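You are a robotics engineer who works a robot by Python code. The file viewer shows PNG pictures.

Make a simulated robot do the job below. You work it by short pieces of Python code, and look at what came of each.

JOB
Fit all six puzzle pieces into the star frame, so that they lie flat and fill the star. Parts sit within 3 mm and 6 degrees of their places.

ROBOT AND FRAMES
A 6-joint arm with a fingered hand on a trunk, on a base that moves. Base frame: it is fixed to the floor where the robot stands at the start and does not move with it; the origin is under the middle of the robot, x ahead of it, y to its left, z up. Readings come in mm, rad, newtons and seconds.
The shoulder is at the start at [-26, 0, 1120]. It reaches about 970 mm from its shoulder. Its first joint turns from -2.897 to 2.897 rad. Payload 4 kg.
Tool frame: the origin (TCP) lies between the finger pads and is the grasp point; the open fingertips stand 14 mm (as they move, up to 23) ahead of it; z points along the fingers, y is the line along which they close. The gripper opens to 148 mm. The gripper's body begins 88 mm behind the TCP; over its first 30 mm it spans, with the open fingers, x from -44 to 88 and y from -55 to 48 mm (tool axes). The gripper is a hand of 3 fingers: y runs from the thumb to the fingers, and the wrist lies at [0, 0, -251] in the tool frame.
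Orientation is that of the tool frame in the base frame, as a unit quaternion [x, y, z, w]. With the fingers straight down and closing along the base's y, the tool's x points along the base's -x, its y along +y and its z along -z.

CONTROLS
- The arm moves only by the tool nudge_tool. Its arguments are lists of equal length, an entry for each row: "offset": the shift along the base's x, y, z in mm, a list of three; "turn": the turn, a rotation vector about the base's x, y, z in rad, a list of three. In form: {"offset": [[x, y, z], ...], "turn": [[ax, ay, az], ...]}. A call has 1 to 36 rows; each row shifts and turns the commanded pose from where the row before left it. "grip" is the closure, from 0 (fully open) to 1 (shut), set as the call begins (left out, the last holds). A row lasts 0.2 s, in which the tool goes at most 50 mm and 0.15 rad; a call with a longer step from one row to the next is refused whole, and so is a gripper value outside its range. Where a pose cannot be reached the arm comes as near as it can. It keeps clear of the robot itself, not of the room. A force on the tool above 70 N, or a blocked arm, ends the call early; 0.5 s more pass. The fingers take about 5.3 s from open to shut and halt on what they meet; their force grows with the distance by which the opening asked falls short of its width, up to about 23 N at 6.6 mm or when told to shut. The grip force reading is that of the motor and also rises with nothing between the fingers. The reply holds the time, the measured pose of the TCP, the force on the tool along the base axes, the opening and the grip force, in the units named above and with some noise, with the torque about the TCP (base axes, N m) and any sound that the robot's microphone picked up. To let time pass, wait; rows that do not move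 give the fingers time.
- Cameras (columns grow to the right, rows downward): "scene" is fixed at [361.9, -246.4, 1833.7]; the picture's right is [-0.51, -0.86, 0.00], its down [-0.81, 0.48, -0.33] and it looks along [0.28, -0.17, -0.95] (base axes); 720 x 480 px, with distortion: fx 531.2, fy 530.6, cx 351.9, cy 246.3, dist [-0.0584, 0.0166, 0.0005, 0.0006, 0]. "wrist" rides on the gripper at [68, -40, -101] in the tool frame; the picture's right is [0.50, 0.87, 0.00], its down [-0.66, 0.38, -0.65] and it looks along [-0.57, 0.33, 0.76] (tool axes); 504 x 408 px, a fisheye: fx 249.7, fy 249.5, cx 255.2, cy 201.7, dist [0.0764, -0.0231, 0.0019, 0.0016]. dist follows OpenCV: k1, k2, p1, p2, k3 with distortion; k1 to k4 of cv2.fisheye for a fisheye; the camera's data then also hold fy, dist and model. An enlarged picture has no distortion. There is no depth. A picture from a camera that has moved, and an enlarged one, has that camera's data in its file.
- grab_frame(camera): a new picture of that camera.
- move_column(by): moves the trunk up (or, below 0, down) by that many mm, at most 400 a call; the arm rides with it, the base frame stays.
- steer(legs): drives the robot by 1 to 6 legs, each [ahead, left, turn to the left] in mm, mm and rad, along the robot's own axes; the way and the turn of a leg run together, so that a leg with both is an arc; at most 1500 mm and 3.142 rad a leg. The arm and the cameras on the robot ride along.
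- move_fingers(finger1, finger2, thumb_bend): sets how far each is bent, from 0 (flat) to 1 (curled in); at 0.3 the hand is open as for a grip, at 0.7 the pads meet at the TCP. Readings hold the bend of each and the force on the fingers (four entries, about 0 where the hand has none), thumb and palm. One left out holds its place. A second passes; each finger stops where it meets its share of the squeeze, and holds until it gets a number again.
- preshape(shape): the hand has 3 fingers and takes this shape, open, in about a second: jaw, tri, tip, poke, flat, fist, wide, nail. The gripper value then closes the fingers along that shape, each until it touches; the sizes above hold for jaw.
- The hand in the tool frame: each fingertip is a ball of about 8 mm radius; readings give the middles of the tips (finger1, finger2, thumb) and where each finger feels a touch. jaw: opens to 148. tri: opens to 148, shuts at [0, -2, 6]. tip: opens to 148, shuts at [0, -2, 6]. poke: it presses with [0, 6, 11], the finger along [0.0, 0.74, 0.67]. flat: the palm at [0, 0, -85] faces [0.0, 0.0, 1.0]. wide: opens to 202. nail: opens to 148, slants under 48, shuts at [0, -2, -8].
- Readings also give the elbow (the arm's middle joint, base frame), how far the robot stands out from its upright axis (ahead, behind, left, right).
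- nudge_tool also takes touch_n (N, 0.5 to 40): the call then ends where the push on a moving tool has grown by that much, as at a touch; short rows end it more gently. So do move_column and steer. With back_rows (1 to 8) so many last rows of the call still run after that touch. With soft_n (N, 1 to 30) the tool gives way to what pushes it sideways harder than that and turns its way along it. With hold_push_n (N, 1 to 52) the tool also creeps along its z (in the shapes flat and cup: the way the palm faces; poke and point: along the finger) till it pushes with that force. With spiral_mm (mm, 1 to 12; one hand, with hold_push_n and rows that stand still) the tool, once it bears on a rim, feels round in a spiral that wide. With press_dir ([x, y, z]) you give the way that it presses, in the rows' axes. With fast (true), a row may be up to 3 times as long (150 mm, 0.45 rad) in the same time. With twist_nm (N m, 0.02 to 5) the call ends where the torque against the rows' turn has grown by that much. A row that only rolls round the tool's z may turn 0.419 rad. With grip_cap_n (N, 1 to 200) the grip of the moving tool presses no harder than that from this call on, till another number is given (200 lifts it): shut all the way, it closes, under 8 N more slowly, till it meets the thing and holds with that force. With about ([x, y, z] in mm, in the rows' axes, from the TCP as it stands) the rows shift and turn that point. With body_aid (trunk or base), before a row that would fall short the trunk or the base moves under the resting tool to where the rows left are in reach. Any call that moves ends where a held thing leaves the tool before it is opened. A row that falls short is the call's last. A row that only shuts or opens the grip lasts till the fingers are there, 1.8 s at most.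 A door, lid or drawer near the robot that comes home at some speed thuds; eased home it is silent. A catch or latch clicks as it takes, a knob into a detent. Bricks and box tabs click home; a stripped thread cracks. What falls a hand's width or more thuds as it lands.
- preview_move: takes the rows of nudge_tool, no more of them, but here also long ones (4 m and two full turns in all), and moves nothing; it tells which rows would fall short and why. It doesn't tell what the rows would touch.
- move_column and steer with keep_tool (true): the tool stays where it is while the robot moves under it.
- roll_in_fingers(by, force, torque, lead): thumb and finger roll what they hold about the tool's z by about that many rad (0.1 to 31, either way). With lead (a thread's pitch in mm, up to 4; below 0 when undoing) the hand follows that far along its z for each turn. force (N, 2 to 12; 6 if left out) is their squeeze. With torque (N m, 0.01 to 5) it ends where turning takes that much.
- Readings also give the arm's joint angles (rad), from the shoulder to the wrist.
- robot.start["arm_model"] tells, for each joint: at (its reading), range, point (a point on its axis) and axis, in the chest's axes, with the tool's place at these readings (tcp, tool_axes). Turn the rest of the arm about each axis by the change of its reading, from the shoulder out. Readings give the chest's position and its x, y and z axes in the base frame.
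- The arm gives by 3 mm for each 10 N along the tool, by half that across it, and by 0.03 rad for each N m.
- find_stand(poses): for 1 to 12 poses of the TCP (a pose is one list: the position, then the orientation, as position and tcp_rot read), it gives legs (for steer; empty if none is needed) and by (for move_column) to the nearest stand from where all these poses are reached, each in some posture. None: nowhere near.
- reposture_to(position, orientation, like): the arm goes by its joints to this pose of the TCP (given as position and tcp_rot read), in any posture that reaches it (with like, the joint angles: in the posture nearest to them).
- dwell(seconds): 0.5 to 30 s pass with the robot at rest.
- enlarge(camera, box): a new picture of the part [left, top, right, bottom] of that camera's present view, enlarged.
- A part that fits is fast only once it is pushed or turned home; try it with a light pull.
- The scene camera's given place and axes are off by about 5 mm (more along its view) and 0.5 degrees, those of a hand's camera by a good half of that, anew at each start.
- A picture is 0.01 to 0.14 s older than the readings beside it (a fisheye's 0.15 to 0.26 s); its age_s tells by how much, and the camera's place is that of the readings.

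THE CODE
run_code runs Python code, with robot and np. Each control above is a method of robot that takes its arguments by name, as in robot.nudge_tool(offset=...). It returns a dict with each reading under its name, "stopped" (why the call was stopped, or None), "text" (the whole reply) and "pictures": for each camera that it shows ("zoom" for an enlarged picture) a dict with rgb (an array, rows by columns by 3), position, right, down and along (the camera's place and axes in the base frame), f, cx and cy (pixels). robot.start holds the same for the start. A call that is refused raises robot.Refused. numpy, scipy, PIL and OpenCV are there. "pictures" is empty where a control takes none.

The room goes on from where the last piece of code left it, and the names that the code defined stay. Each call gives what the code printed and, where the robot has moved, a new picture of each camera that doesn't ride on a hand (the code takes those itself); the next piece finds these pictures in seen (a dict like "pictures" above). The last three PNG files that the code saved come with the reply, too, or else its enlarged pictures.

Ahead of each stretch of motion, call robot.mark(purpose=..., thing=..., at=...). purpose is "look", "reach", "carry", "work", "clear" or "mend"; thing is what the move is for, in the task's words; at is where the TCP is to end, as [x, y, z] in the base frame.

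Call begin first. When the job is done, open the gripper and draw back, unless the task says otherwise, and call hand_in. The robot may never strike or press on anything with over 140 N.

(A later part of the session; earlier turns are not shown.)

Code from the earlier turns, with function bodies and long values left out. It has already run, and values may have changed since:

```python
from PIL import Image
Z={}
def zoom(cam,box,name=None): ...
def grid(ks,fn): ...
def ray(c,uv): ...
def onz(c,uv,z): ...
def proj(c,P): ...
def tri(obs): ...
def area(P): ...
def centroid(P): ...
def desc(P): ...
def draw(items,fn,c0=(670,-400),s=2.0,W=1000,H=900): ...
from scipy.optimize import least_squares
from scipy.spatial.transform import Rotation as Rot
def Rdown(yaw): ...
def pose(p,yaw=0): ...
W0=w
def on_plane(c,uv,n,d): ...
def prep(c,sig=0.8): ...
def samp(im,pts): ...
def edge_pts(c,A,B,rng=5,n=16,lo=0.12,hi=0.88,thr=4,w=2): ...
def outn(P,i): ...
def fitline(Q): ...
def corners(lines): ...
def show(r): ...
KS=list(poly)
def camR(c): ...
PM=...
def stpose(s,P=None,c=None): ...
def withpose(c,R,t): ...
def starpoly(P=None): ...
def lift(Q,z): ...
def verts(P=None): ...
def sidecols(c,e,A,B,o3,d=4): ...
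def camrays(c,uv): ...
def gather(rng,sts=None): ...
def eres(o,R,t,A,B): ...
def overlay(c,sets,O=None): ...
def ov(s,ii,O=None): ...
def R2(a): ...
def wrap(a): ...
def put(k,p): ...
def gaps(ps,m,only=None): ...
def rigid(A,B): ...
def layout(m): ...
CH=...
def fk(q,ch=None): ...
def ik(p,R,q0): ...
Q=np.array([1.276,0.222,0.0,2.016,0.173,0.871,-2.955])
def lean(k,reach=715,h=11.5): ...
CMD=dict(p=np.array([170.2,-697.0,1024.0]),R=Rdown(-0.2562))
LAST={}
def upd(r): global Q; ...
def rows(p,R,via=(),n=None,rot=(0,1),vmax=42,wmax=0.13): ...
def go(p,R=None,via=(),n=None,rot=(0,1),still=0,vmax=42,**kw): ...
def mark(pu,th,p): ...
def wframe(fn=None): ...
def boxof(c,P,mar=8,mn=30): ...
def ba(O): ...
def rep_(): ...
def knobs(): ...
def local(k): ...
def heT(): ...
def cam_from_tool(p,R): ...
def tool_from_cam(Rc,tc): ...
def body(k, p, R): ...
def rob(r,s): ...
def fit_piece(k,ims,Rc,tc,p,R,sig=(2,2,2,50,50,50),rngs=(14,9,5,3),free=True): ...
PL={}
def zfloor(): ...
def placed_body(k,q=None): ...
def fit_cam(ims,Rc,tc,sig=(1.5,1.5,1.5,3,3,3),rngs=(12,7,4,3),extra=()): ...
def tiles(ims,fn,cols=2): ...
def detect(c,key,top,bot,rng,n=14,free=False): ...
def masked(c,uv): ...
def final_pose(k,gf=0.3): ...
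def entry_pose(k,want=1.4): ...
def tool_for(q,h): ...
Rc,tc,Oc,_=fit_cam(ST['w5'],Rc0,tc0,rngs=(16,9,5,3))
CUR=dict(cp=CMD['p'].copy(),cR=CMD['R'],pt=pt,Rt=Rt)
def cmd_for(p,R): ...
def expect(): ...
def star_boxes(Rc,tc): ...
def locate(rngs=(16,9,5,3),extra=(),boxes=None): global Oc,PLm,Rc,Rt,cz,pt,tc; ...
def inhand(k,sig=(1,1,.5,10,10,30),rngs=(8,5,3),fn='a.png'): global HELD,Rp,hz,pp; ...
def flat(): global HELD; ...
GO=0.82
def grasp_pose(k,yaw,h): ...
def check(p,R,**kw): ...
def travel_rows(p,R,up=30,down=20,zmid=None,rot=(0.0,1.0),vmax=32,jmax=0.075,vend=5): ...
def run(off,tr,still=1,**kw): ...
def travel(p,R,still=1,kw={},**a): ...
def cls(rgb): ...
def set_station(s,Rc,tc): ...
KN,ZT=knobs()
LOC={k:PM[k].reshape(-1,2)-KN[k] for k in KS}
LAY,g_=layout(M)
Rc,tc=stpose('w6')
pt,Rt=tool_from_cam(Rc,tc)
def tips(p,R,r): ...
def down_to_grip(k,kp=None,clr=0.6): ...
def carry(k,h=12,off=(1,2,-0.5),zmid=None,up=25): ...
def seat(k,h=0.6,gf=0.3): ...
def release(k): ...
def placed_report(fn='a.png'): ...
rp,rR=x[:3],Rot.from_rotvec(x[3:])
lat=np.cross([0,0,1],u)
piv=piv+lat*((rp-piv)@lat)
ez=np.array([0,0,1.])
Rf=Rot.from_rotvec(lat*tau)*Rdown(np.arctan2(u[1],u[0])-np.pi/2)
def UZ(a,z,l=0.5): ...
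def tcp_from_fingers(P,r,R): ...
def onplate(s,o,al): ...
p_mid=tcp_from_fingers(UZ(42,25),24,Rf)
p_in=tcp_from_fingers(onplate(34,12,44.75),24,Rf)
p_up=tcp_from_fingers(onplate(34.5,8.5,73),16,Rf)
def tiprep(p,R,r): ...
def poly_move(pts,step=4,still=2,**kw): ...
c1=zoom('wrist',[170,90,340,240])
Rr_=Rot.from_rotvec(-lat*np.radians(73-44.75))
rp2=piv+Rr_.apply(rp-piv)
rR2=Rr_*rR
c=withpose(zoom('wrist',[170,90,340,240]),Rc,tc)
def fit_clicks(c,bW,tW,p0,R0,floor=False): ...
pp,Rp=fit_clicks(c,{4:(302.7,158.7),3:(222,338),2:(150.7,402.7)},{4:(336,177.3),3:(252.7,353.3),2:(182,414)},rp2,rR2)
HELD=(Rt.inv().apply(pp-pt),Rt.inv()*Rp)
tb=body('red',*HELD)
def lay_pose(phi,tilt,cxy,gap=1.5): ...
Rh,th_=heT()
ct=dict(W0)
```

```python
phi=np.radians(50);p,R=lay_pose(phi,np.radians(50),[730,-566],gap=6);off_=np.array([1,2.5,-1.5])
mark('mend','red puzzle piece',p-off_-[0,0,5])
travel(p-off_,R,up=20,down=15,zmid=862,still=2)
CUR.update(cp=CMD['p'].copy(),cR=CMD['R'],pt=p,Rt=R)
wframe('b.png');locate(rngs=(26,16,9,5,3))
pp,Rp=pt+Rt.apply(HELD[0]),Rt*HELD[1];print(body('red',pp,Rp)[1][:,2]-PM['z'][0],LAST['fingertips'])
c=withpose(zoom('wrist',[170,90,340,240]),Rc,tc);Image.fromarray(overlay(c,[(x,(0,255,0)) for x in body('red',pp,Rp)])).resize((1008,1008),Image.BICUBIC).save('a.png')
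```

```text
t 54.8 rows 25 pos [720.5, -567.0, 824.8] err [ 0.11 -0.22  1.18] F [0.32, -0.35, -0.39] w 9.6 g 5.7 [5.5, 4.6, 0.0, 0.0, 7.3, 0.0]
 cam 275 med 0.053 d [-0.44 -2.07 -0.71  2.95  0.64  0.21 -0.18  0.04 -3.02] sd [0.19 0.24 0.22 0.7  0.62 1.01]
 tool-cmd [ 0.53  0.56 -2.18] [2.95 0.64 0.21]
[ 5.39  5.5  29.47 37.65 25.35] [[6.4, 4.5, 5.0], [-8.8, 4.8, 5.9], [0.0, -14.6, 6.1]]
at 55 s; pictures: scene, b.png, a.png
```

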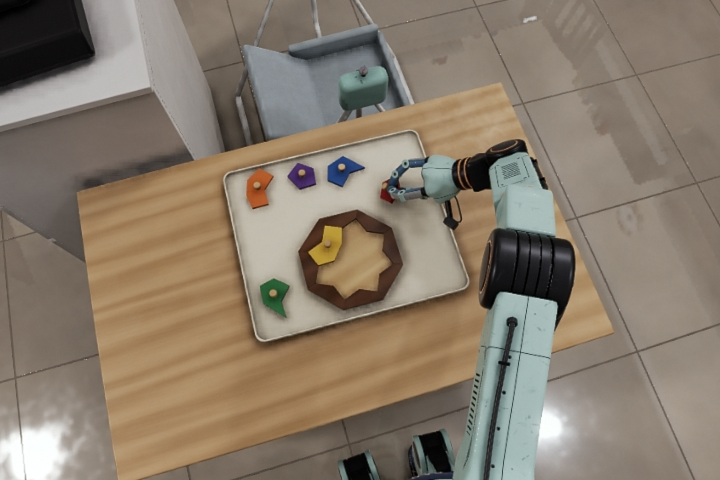

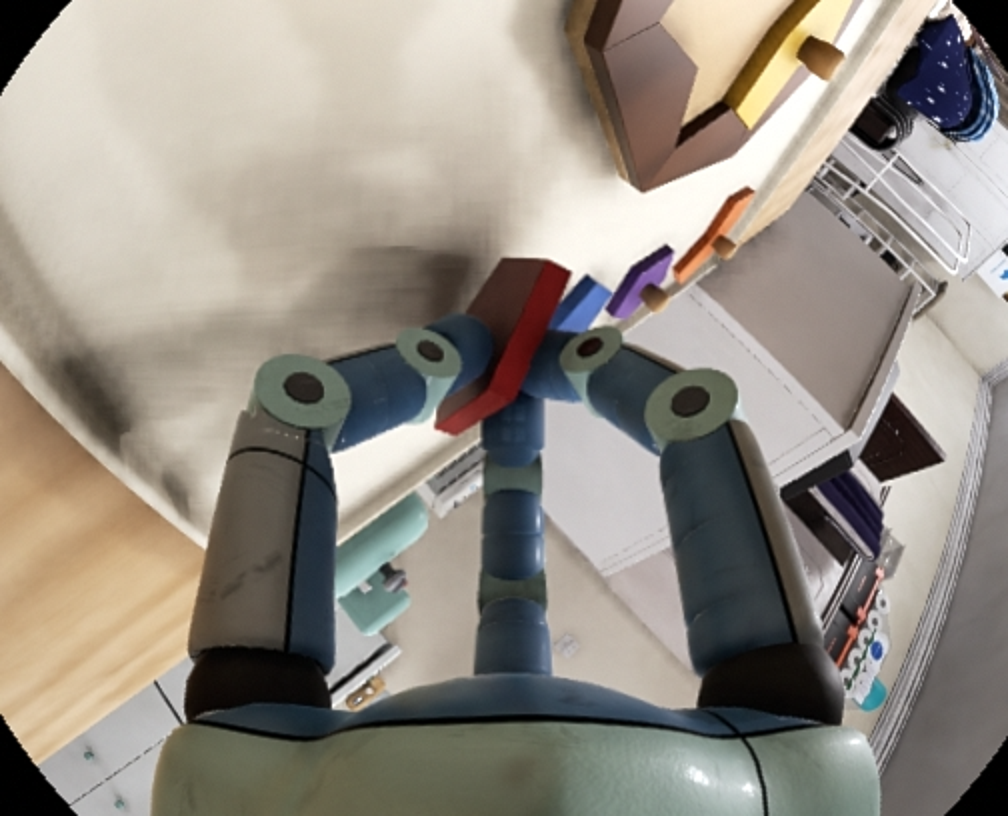

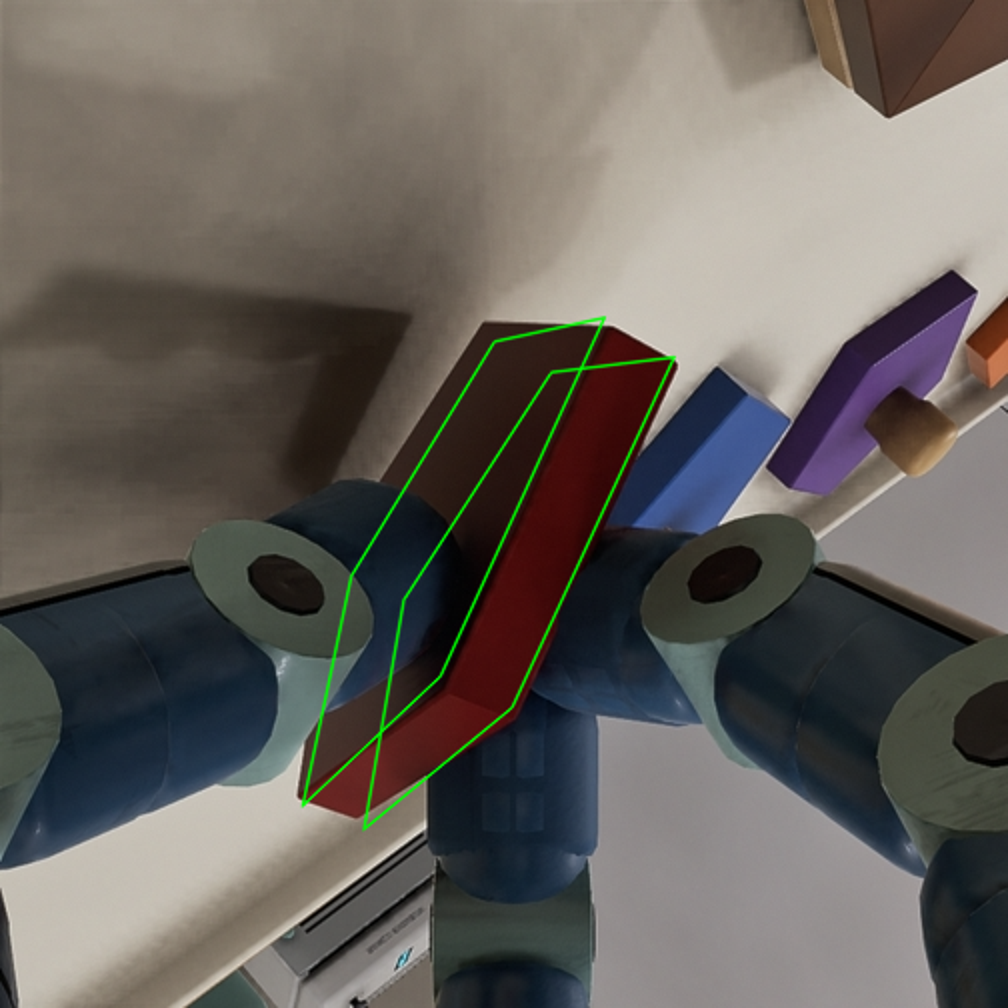

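```python
pp,Rp=fit_clicks(c,{4:(305,163),3:(225,347),2:(149,398),0:(241.5,161)},{4:(339,181.5),3:(258,360),2:(178.5,409)},pp,Rp)
hh=body('red',pp,Rp)[1][:,2]-PM['z'][0];print(hh)
go(CMD['p']-[0,0,np.clip(hh.min(),4,7)],n=3,still=1)
f_=np.array([np.cos(phi),np.sin(phi),0]);wd=-f_*np.cos(np.radians(28))+ez*np.sin(np.radians(28))
st=np.array([0,0,0,0,2,4,5,6,6,6,6,6,4])
run(np.outer(st,wd),np.zeros((len(st),3)),still=2,grip=GO)
wframe('b.png');Z['r3']=zoom('scene',[350,160,434,216]);Image.fromarray(Z['r3']['rgb']).save('a.png');print(LAST['text'][-200:])
```

```text
4.439339794085568 [-1.37 -0.34 -0.63 -0.03  0.09  0.03]
[ 4.59  2.77 28.61 39.25 27.39]
t 55.9 rows 3 pos [721.0, -567.3, 820.5] err [ 0.61 -0.52  0.88] [ 0.13  1.92 -1.13] F [-0.4, -0.1, 1.1] w 9.6 g 5.1 [5.9, 5.6, 0.1, 0.0, 7.1, 0.0]
t 59.6 rows 15 pos [693.7, -598.3, 841.3] err [-1.16 -1.08  0.56] F [-0.13, 0.07, -0.18] w 26.7 g 0.1 [0.1, 0.0, 0.0, 0.0, 0.1, 0.0]
3.9, -0.261]
stands out: [649.0, 281.0, 362.0, 404.0]
chest position: [102.4, -269.0, 1125.0]
chest axes: [[0.9583, -0.2507, -0.1371], [0.2531, 0.9674, 0.0], [0.1326, -0.0347, 0.9906]]
stops so far: 1
at 60 s; pictures: scene, b.png, a.png
```

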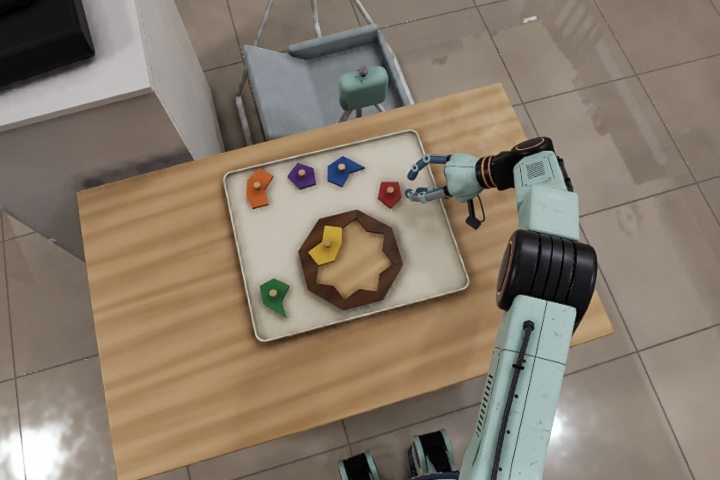

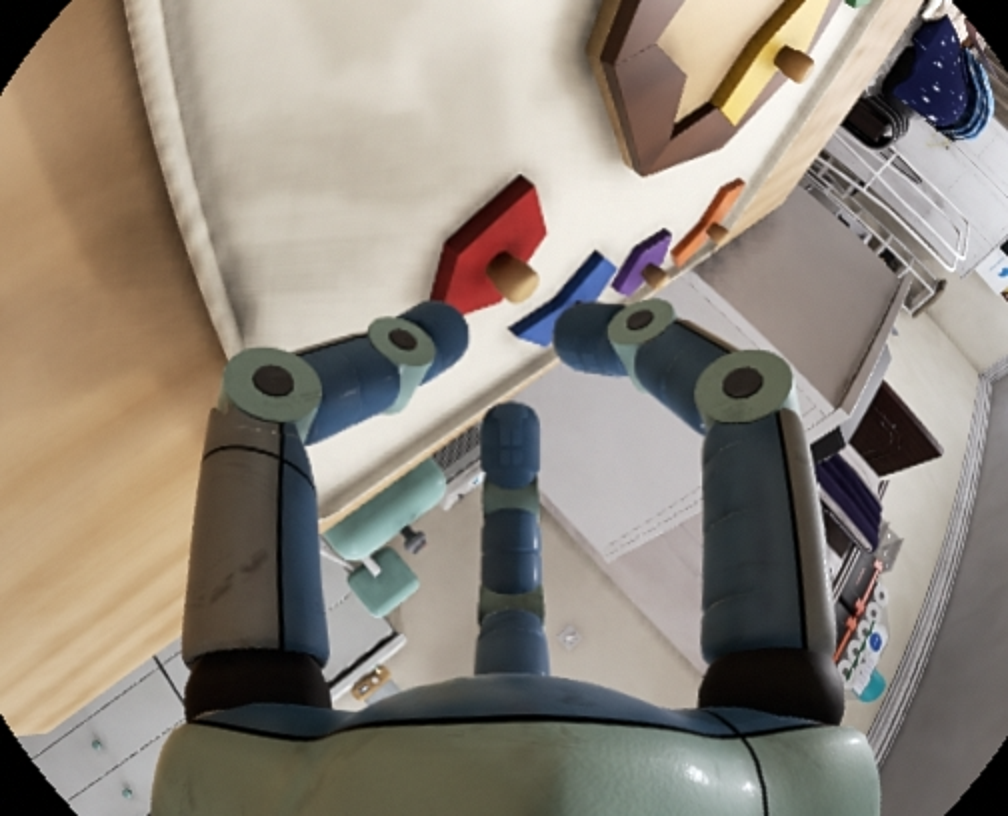

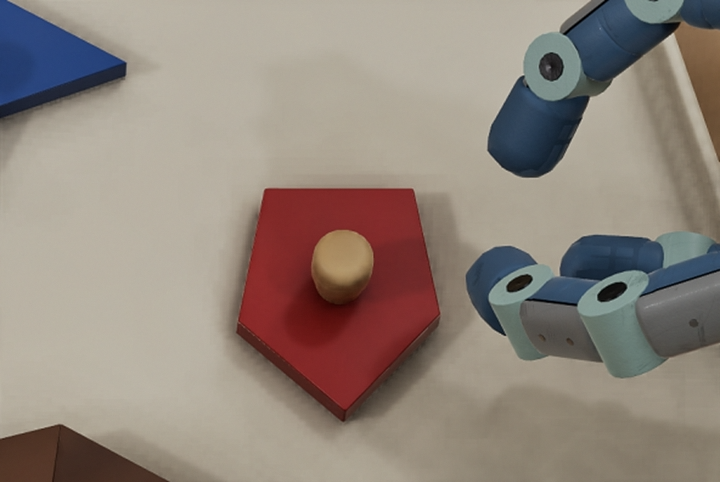

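```python
cS=withpose(Z['r3'],*stpose('S'))
x=rigid(LOC['red'],onz(cS,[(238,321),(265,188),(413,189),(439,312),(344,410)],ZT)[:,:2])
a,b,_=fit_piece('red',[Z['r3']],*stpose('S'),np.r_[x[:2],ZT],Rot.from_euler('z',x[2]),sig=(1,1,.01,.1,.1,30),rngs=(5,3),free=False)
YAW0={k:0. for k in KS};YAW0['red']=b.as_euler('ZYX')[0];KN['red']=a[:2];PM['red']=put('red',np.r_[a[:2],YAW0['red']]).ravel()
print(KN['red'],onz(cS,(342,258),ZT+15),np.degrees(wrap(LAY['red'][2]-YAW0['red'])))
zy=zoom('scene',[290,215,374,271]);a,b,_=fit_piece('yellow',[zy],*stpose('S'),np.r_[PL['yellow'][:2],zfloor()+PM['z'][1]],Rot.from_euler('z',PL['yellow'][2]),sig=(1,1,.01,.1,.1,30),rngs=(5,3))
def piece_boxes(ks):
    Rc0,tc0=cam_from_tool(*expect());c=dict(W0);c.update(right=Rc0[:,0],down=Rc0[:,1],along=Rc0[:,2],position=tc0);V=verts();B=[]
    for k in ks:
        P=np.vstack([V[k,0],V[k,1]])
        if ((P-tc0)@Rc0[:,2]).min()<30: continue
        q=proj(c,P).mean(0)
        if 15<q[0]<490 and 10<q[1]<335: B.append(boxof(c,P))
    return B+star_boxes(Rc0,tc0)
def approach(k,yaw,off=(1,2.3,-1.5),zmid=875,purpose='reach',up=5):
    gp,gR=grasp_pose(k,yaw,10.5);mark(purpose,k+' puzzle piece',gp-off);p=gp+[0,0,22]
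    travel(p-off,gR,up=up,down=10,zmid=zmid,still=2)
    CUR.update(cp=CMD['p'].copy(),cR=CMD['R'],pt=p,Rt=gR)
    rest=[j for j in KS if j not in PL]
    wframe('b.png');locate(rngs=(26,16,9,5,3),extra=rest,boxes=piece_boxes([k]+[j for j in rest if j!=k]))
    print(tips(pt,Rt,21).mean(0)-np.r_[KN[k],ZT])
    V=verts();Image.fromarray(overlay(withpose(cz[0],Rc,tc),[(V[k,1],(0,255,255))],[o for o in Oc if o['im']==0])).save('a.png')
approach('red',-105,purpose='mend')
```

```text
fit red 224 med 0.059 d [-0.05 -0.05  0.    0.    0.    1.1 ] sd [0.03 0.03 0.01 0.1  0.1  2.09]
[ 729.65 -559.78] [[ 729.71 -559.06  805.46]] 170.42815852454066
 fit yellow 256 med 0.033 d [ 0.21 -0.03 -0.    0.    0.   -0.69] sd [0.02 0.03 0.01 0.1  0.1  0.95]
 lean 0.0
t 63.9 rows 21 pos [728.0, -561.4, 831.0] err [-0.65  0.68  0.54] F [-0.24, -0.1, -0.26] w 26.7 g 0.1 [0.0, 0.1, 0.1, 0.0, 0.0, 0.0]
 cam 543 med 0.067 d [-0.39 -1.31 -0.63  2.03 -3.87  3.43  0.    0.    0.  ] sd [0.12 0.23 0.05 1.49 0.55 0.34]
 tool-cmd [ 1.29  1.28 -2.21] [ 2.03 -3.87  3.43]
[ 0.31 -1.01 31.79]
at 64 s; pictures: scene, b.png, a.png
```

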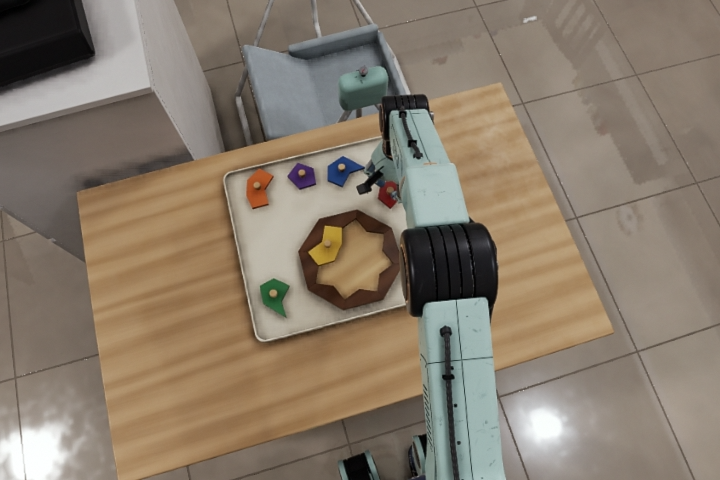

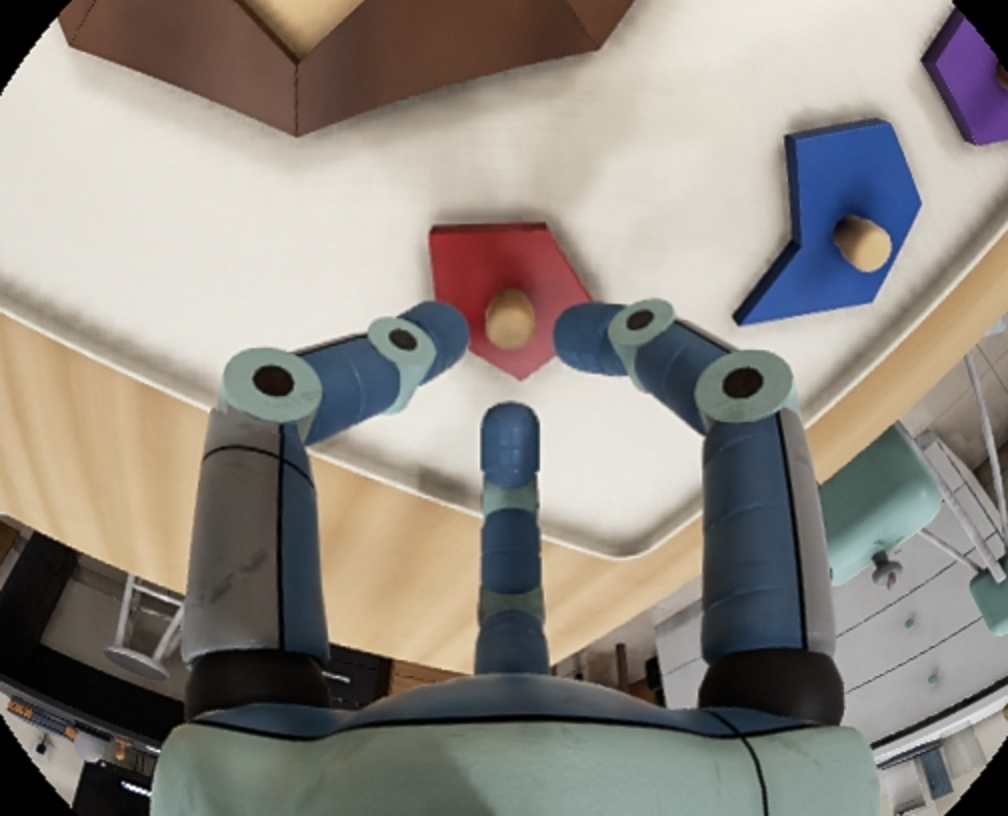

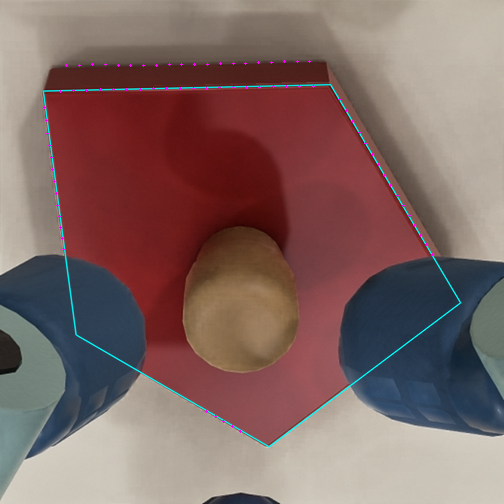

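```python
def grip_knob(k,dyaw=0,clr=0.7):
    Rz=Rot.from_euler('z',np.radians(dyaw));t=tips(pt,Rz*Rt,21);h=max(8.1+clr+(t[:,2].mean()-t[:,2].min()),9.3)
    d=np.r_[KN[k],ZT+h]-t.mean(0);print(' down',d,'h',h)
    go(CMD['p']+d,Rz*CMD['R'],via=[CMD['p']+d*[1,1,.3]],n=5,still=0)
    go(CMD['p'],grip=1.0,grip_cap_n=12);print(LAST['fingertips'])
    global HELD
    rest=[j for j in KS if j not in PL and j!=k]
    try: locate(extra=rest,boxes=piece_boxes(rest))
    except Exception as e: print('no fix',e);return
    HELD=(Rt.inv().apply(np.r_[KN[k],ZT]-pt),Rt.inv()*Rot.from_euler('z',YAW0[k]))
    inhand(k,sig=(2,2,.7,15,15,50),rngs=(16,10,6,3))
grip_knob('red',-20)
```

```text
down [ -0.31   1.02 -22.49] h 9.3
t 65.2 rows 5 pos [728.0, -561.5, 807.1] err [-0.34 -0.44 -0.87] [ 3.62 -2.63  3.15] F [0.0, -1.0, -0.2] w 26.7 g 0.0 [0.0, 0.1, 0.0, 0.0, 0.0, 0.0]
t 66.7 rows 1 pos [728.0, -561.5, 807.3] err [-0.34 -0.44 -0.67] [ 3.62 -2.62  4.93] F [0.7, -0.6, -0.3] w 11.0 g 11.9 [10.8, 10.6, 0.0, 0.0, 10.6, 0.0]
[[10.9, 5.6, 4.6], [-11.7, 7.2, 5.3], [-0.2, -11.2, 4.9]]
 cam 421 med 0.032 d [ 0.71 -0.19  0.25  0.5   0.32  1.23 -0.07  0.18 -0.16] sd [0.09 0.17 0.04 1.3  0.42 0.27]
 tool-cmd [ 2.06  1.13 -2.  ] [ 2.53 -3.55  4.66]
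 fit red 71 med 0.104 d [ 1.6  -3.28  0.61  0.63  1.81 -5.16] sd [ 0.21  0.25  0.41  6.7  12.77 12.04]
 piece [ 731.25 -563.06  791.08] ypr deg [71.84 -0.    0.11] h [-6.26 -6.32 -6.31 -6.24 -6.2 ] held [-2.15  2.46 14.89]
at 67 s; pictures: scene, a.png
```

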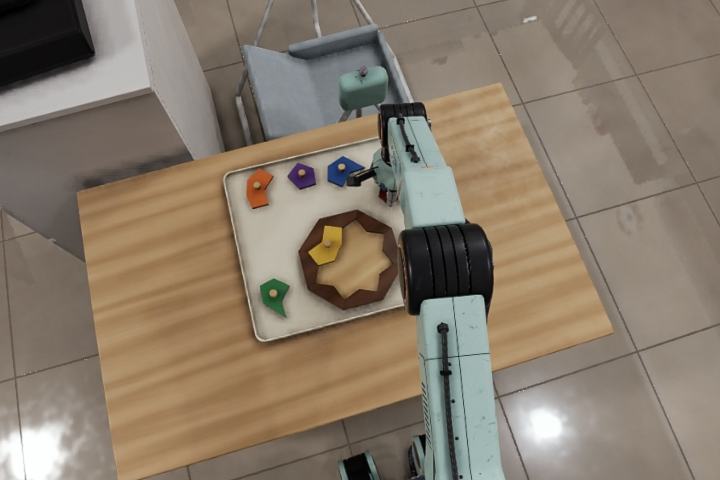

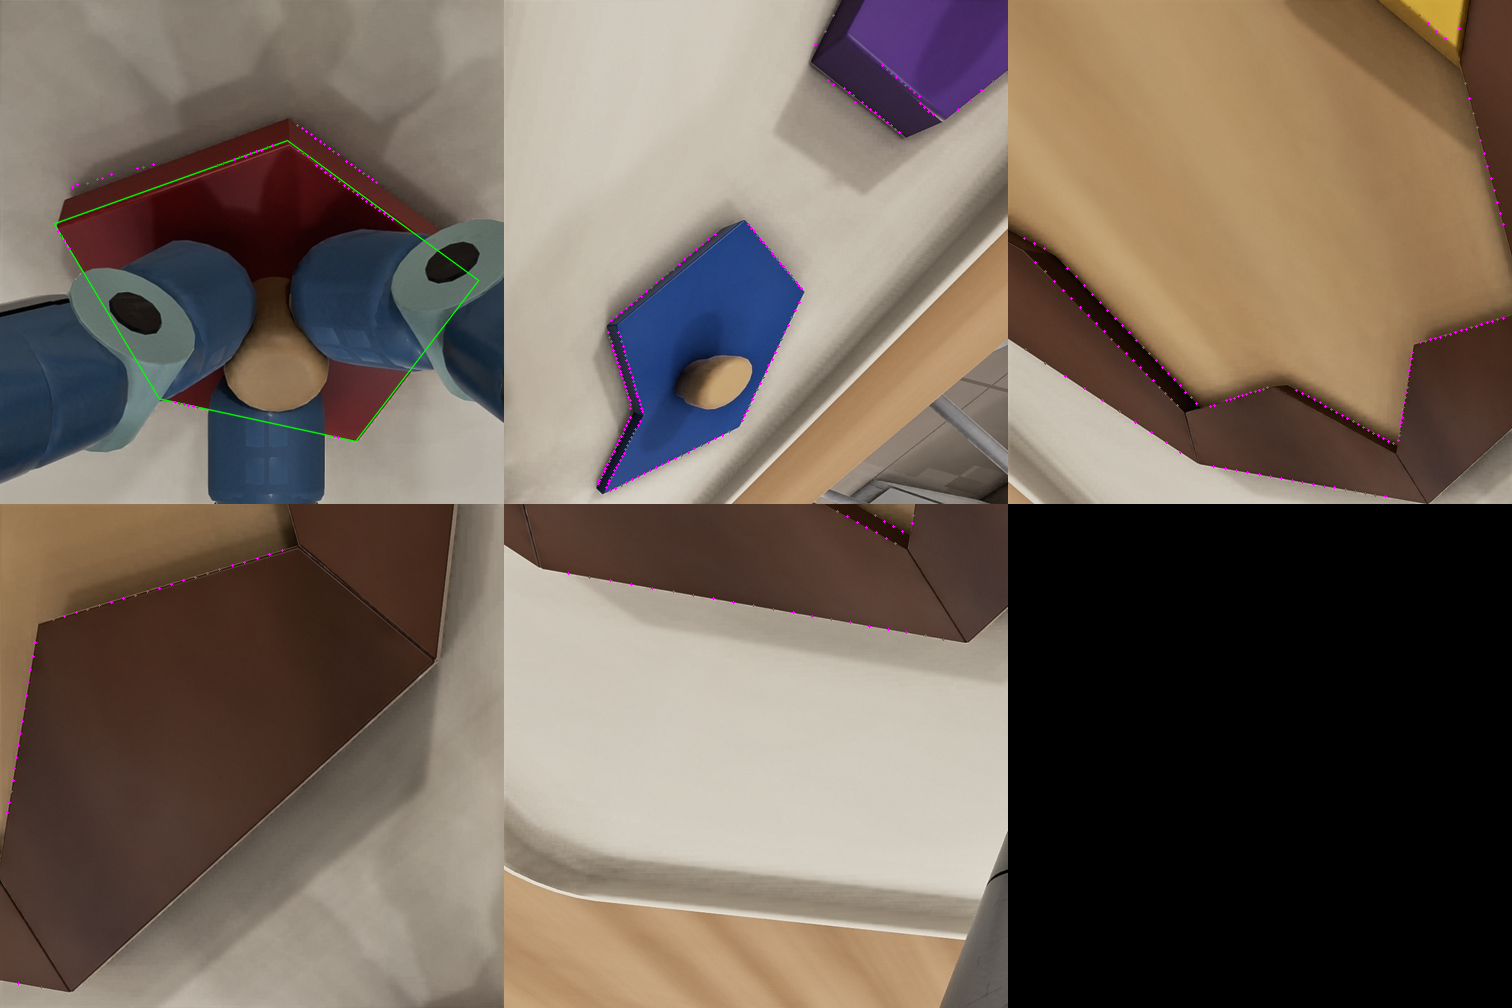

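```python
HELD=(Rt.inv().apply(np.r_[pp[:2],ZT]+[0,-0.6,0]-pt),HELD[1])
inhand('red',sig=(2,2,.4,10,10,50),rngs=(12,10,6,3),fn='c.png')
flat();CH['p']=np.array(LAST['chest position'])
def carry(k,h=12,off=(1,2,-1.7),zmid=None,up=25):
    p,R=tool_for(entry_pose(k),h);mark('carry',k+' puzzle piece',p-[0,0,h]-off)
    o,t=travel_rows(p-off,R,up=up,down=20,zmid=zmid)
    if len(o)>34: o,t=travel_rows(p-off,R,up=up,down=20,zmid=zmid,vend=8,jmax=0.1)
    if len(o)>34: run(o[:-8],t[:-8],still=0);o,t=o[-8:],t[-8:]
    run(o,t,still=2)
    CUR.update(cp=CMD['p'].copy(),cR=CMD['R'],pt=p,Rt=R)
    wframe('b.png');locate(rngs=(26,16,9,5,3));inhand(k,sig=(1.5,1.5,1,50,50,40),rngs=(14,10,6,3))
carry('red',zmid=868)
```

```text
fit red 151 med 0.077 d [ 0.26  0.18  0.5   5.02 -2.64  4.68] sd [0.09 0.16 0.26 5.2  5.72 4.3 ]
 piece [ 731.51 -563.48  790.96] ypr deg [72.11 -0.32  0.06] h [-6.22 -6.34 -6.54 -6.49 -6.31] held [-2.35  2.92 15.01]
 entry [-1.77  0.85  0.  ] min gap 1.35
t 72.8 rows 30 pos [686.3, -449.4, 825.9] err [ 0.82 -0.91 -0.16] F [-0.29, 0.01, -0.61] w 9.7 g 12.2 [11.1, 11.0, 0.0, 0.0, 9.8, 0.0]
 cam 419 med 0.034 d [ 0.34 -3.42 -0.57  0.43 -1.79  2.05  0.18  0.17  5.24] sd [0.11 0.09 0.1  0.55 0.59 0.61]
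 tool-cmd [ 1.37 -1.34 -2.2 ] [ 0.43 -1.79  2.05]
 fit red 141 med 0.081 d [  0.15  -0.08  -0.03 -18.18  16.18  -7.84] sd [ 0.1   0.19  0.37  9.92 13.61  8.48]
 piece [ 686.5  -446.24  808.81] ypr deg [-117.78   -1.28   -0.26] h [12.07 11.88 11.03 10.91 11.48] held [-2.37  2.74 15.04]
 gaps {('red', 3, 'F'): array([1.92, 2.01]), ('red', 4, 'F'): array([-2.32, -2.15]), ('yellow', 4, 'red'): array([4.48, 4.04])}
at 73 s; pictures: scene, c.png, b.png, a.png
```

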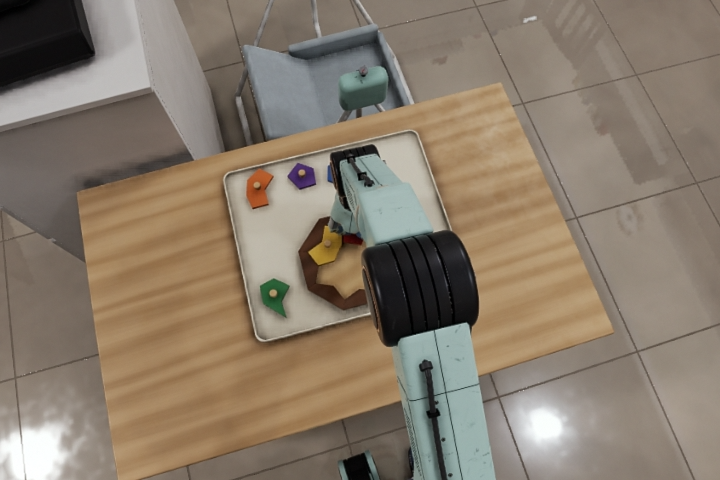

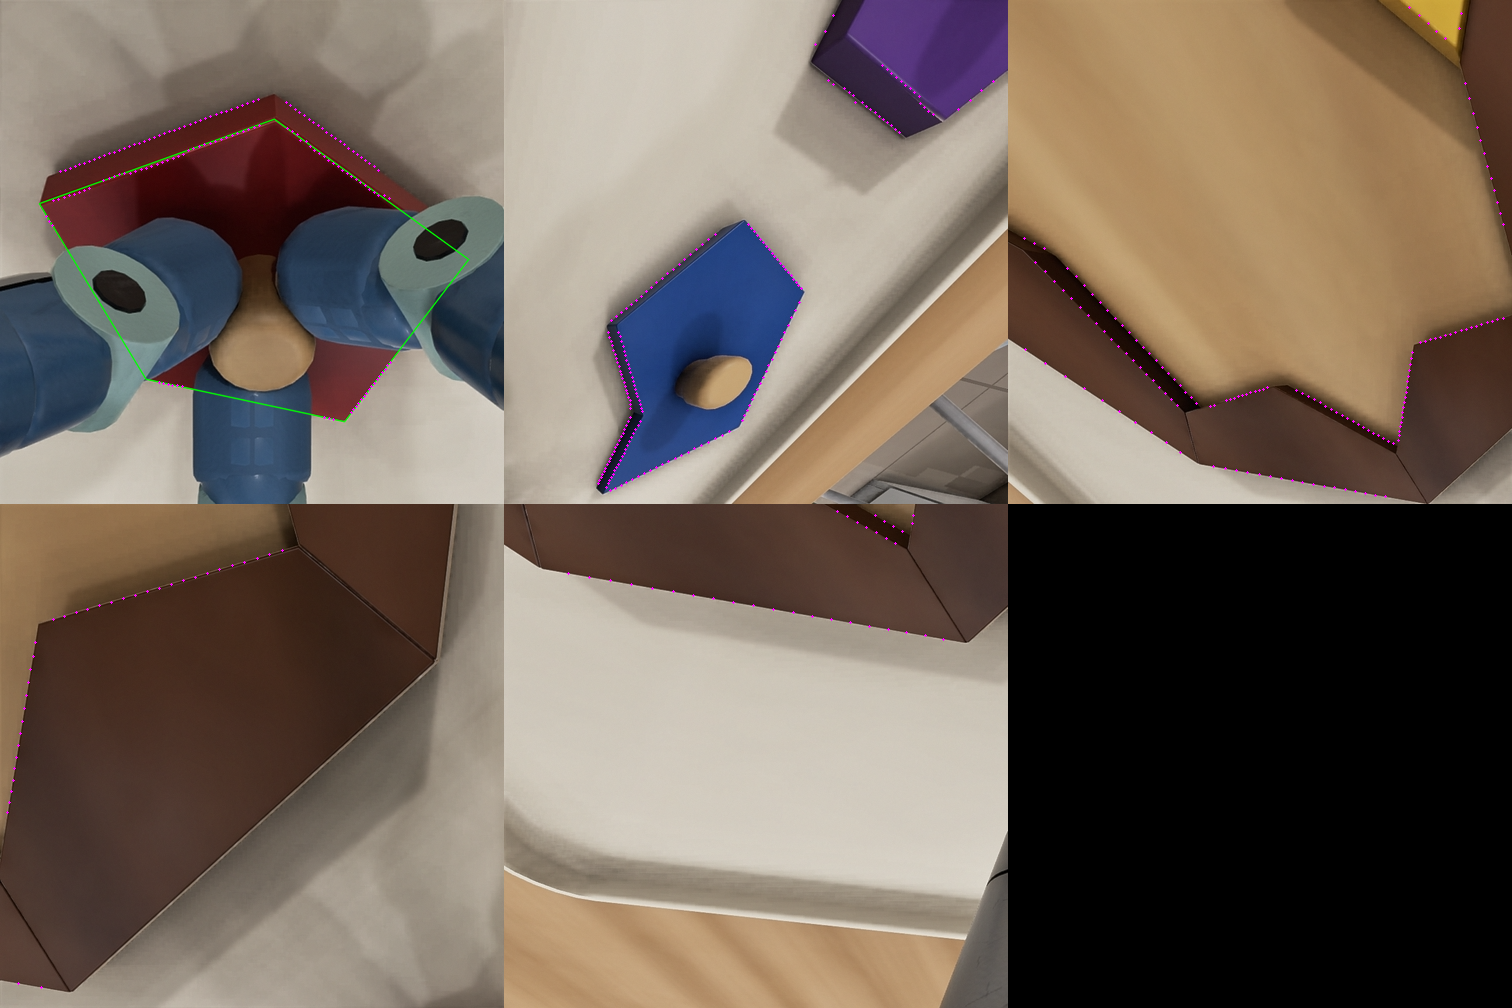

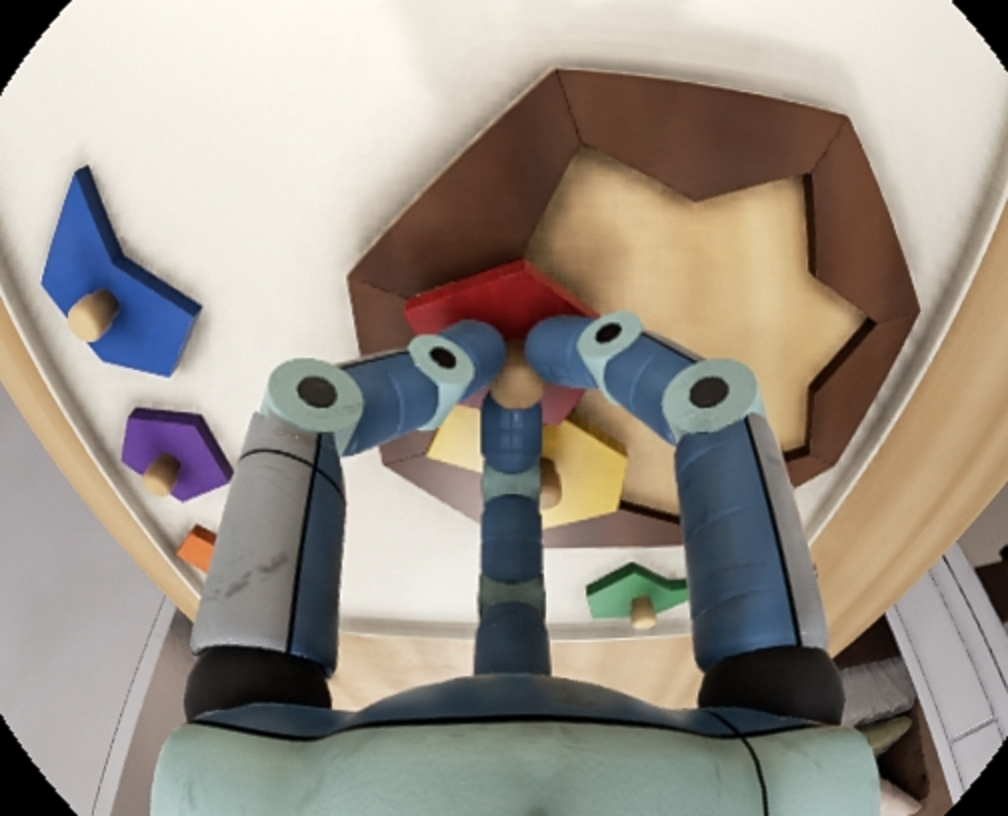

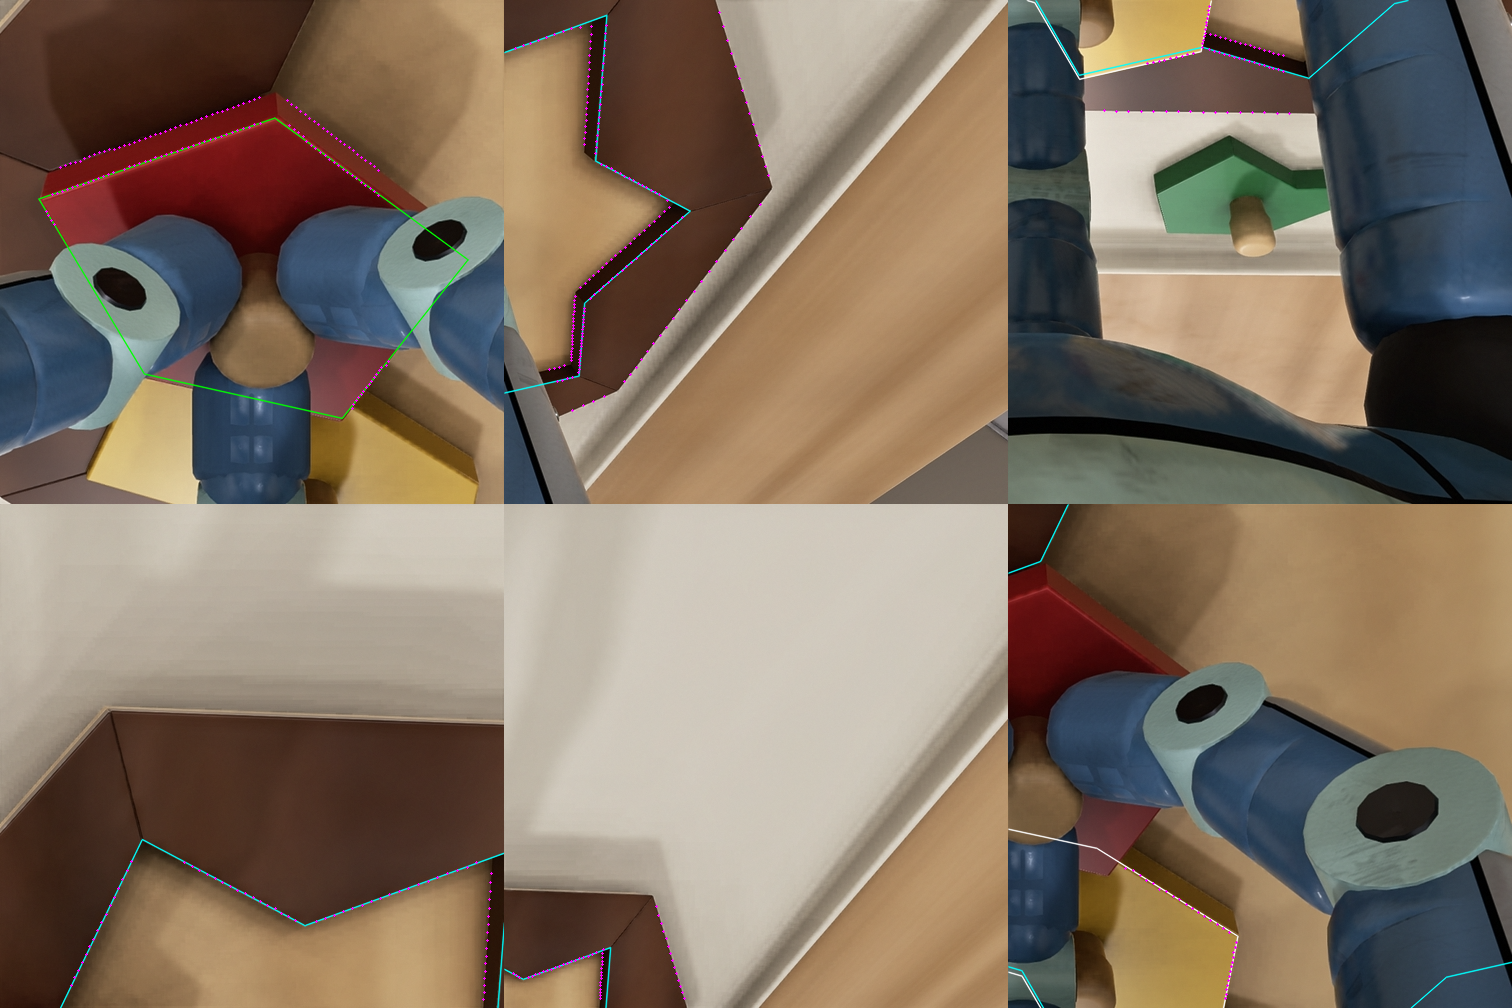

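```python
def align(k,h=9.3,want=1.4):
    go(*cmd_for(*tool_for(entry_pose(k,want),h)),n=2,still=2)
    locate();inhand(k,sig=(1,1,.5,15,15,30),rngs=(10,6,3))
align('red')
```

```text
entry [-1.77  0.85  0.  ] min gap 1.35
t 73.7 rows 2 pos [684.0, -446.2, 823.8] err [-0.74 -0.86 -0.03] [-1.95  3.33  3.87] F [0.2, -1.1, 0.4] w 8.9 g 11.6 [11.3, 10.8, 0.1, 0.0, 9.7, 0.0]
 cam 421 med 0.030 d [ 0.7   0.14 -0.02 -2.78  5.25  2.62  0.18  0.24  6.87] sd [0.11 0.07 0.1  0.52 0.55 0.55]
 tool-cmd [ 1.31 -1.44 -2.55] [-2.34  3.46  4.68]
 fit red 144 med 0.085 d [-0.27  0.01 -0.05 13.32  1.63 17.3 ] sd [ 0.09  0.17  0.32  7.68 10.64  6.66]
 piece [ 685.55 -442.96  806.24] ypr deg [-116.31    0.36   -0.62] h [8.67 9.14 9.28 8.88 8.48] held [-2.19  2.94 15.09]
 gaps {('red', 3, 'F'): array([2.68, 1.85]), ('red', 4, 'F'): array([1.86, 1.11]), ('yellow', 4, 'red'): array([1.56, 2.02])}
at 74 s; pictures: scene, a.png
```

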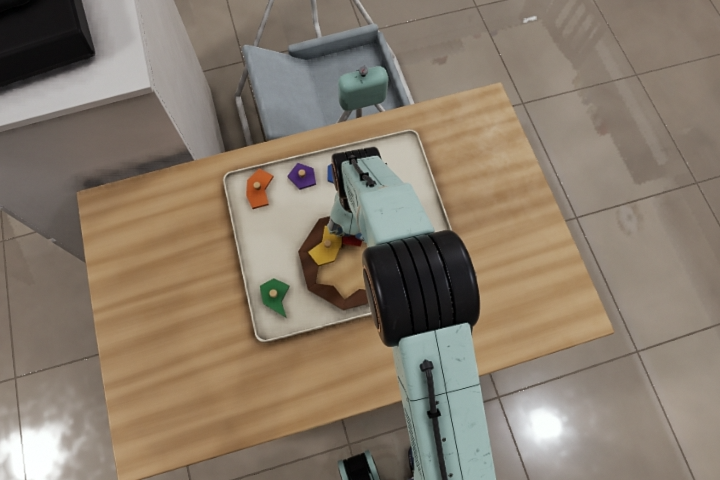

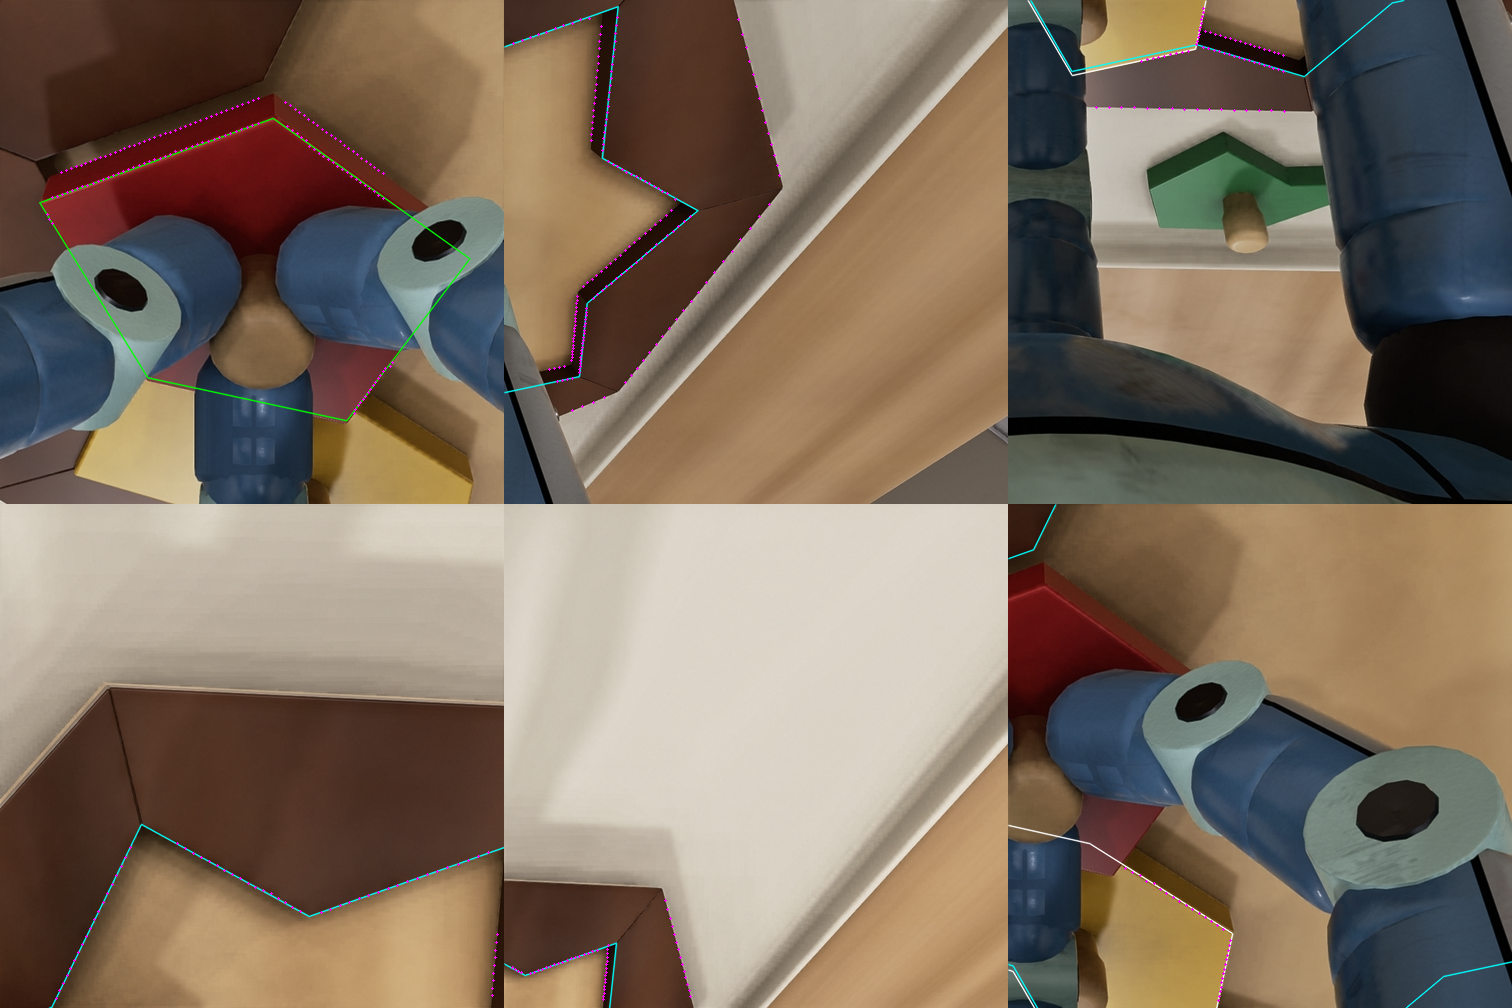

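```python
flat()
seat('red',h=0.5,gf=0.35)
locate();inhand('red',sig=(1,1,.4,10,10,20),rngs=(10,6,3))
```

```text
seat [ 2.07 -0.73 -8.39]
t 75.2 rows 5 pos [686.5, -446.0, 816.2] err [-0.32  0.07  0.77] [-3.75  2.67  8.83] F [-0.8, -0.4, 0.0] w 8.8 g 12.5 [11.5, 10.7, 0.0, 0.0, 9.8, 0.0]
[-0.4, -0.1, 0.08]
 cam 427 med 0.029 d [0.36 0.08 0.22 0.14 0.32 3.53 0.25 0.25 6.92] sd [0.1  0.08 0.09 0.52 0.48 0.61]
 tool-cmd [ 1.35 -1.27 -2.33] [-2.21  3.77  8.2 ]
 fit red 113 med 0.042 d [-0.09 -0.2   0.22  9.18  3.99  0.25] sd [0.08 0.16 0.29 5.98 7.54 5.94]
 piece [ 687.61 -443.66  798.29] ypr deg [-117.36    0.36   -0.46] h [0.74 1.11 1.27 0.97 0.62] held [-2.    2.92 14.86]
 gaps {('red', 3, 'F'): array([0.5 , 0.33]), ('red', 4, 'F'): array([0.47, 0.37]), ('yellow', 4, 'red'): array([1.4 , 1.22])}
at 75 s; pictures: scene, a.png
```

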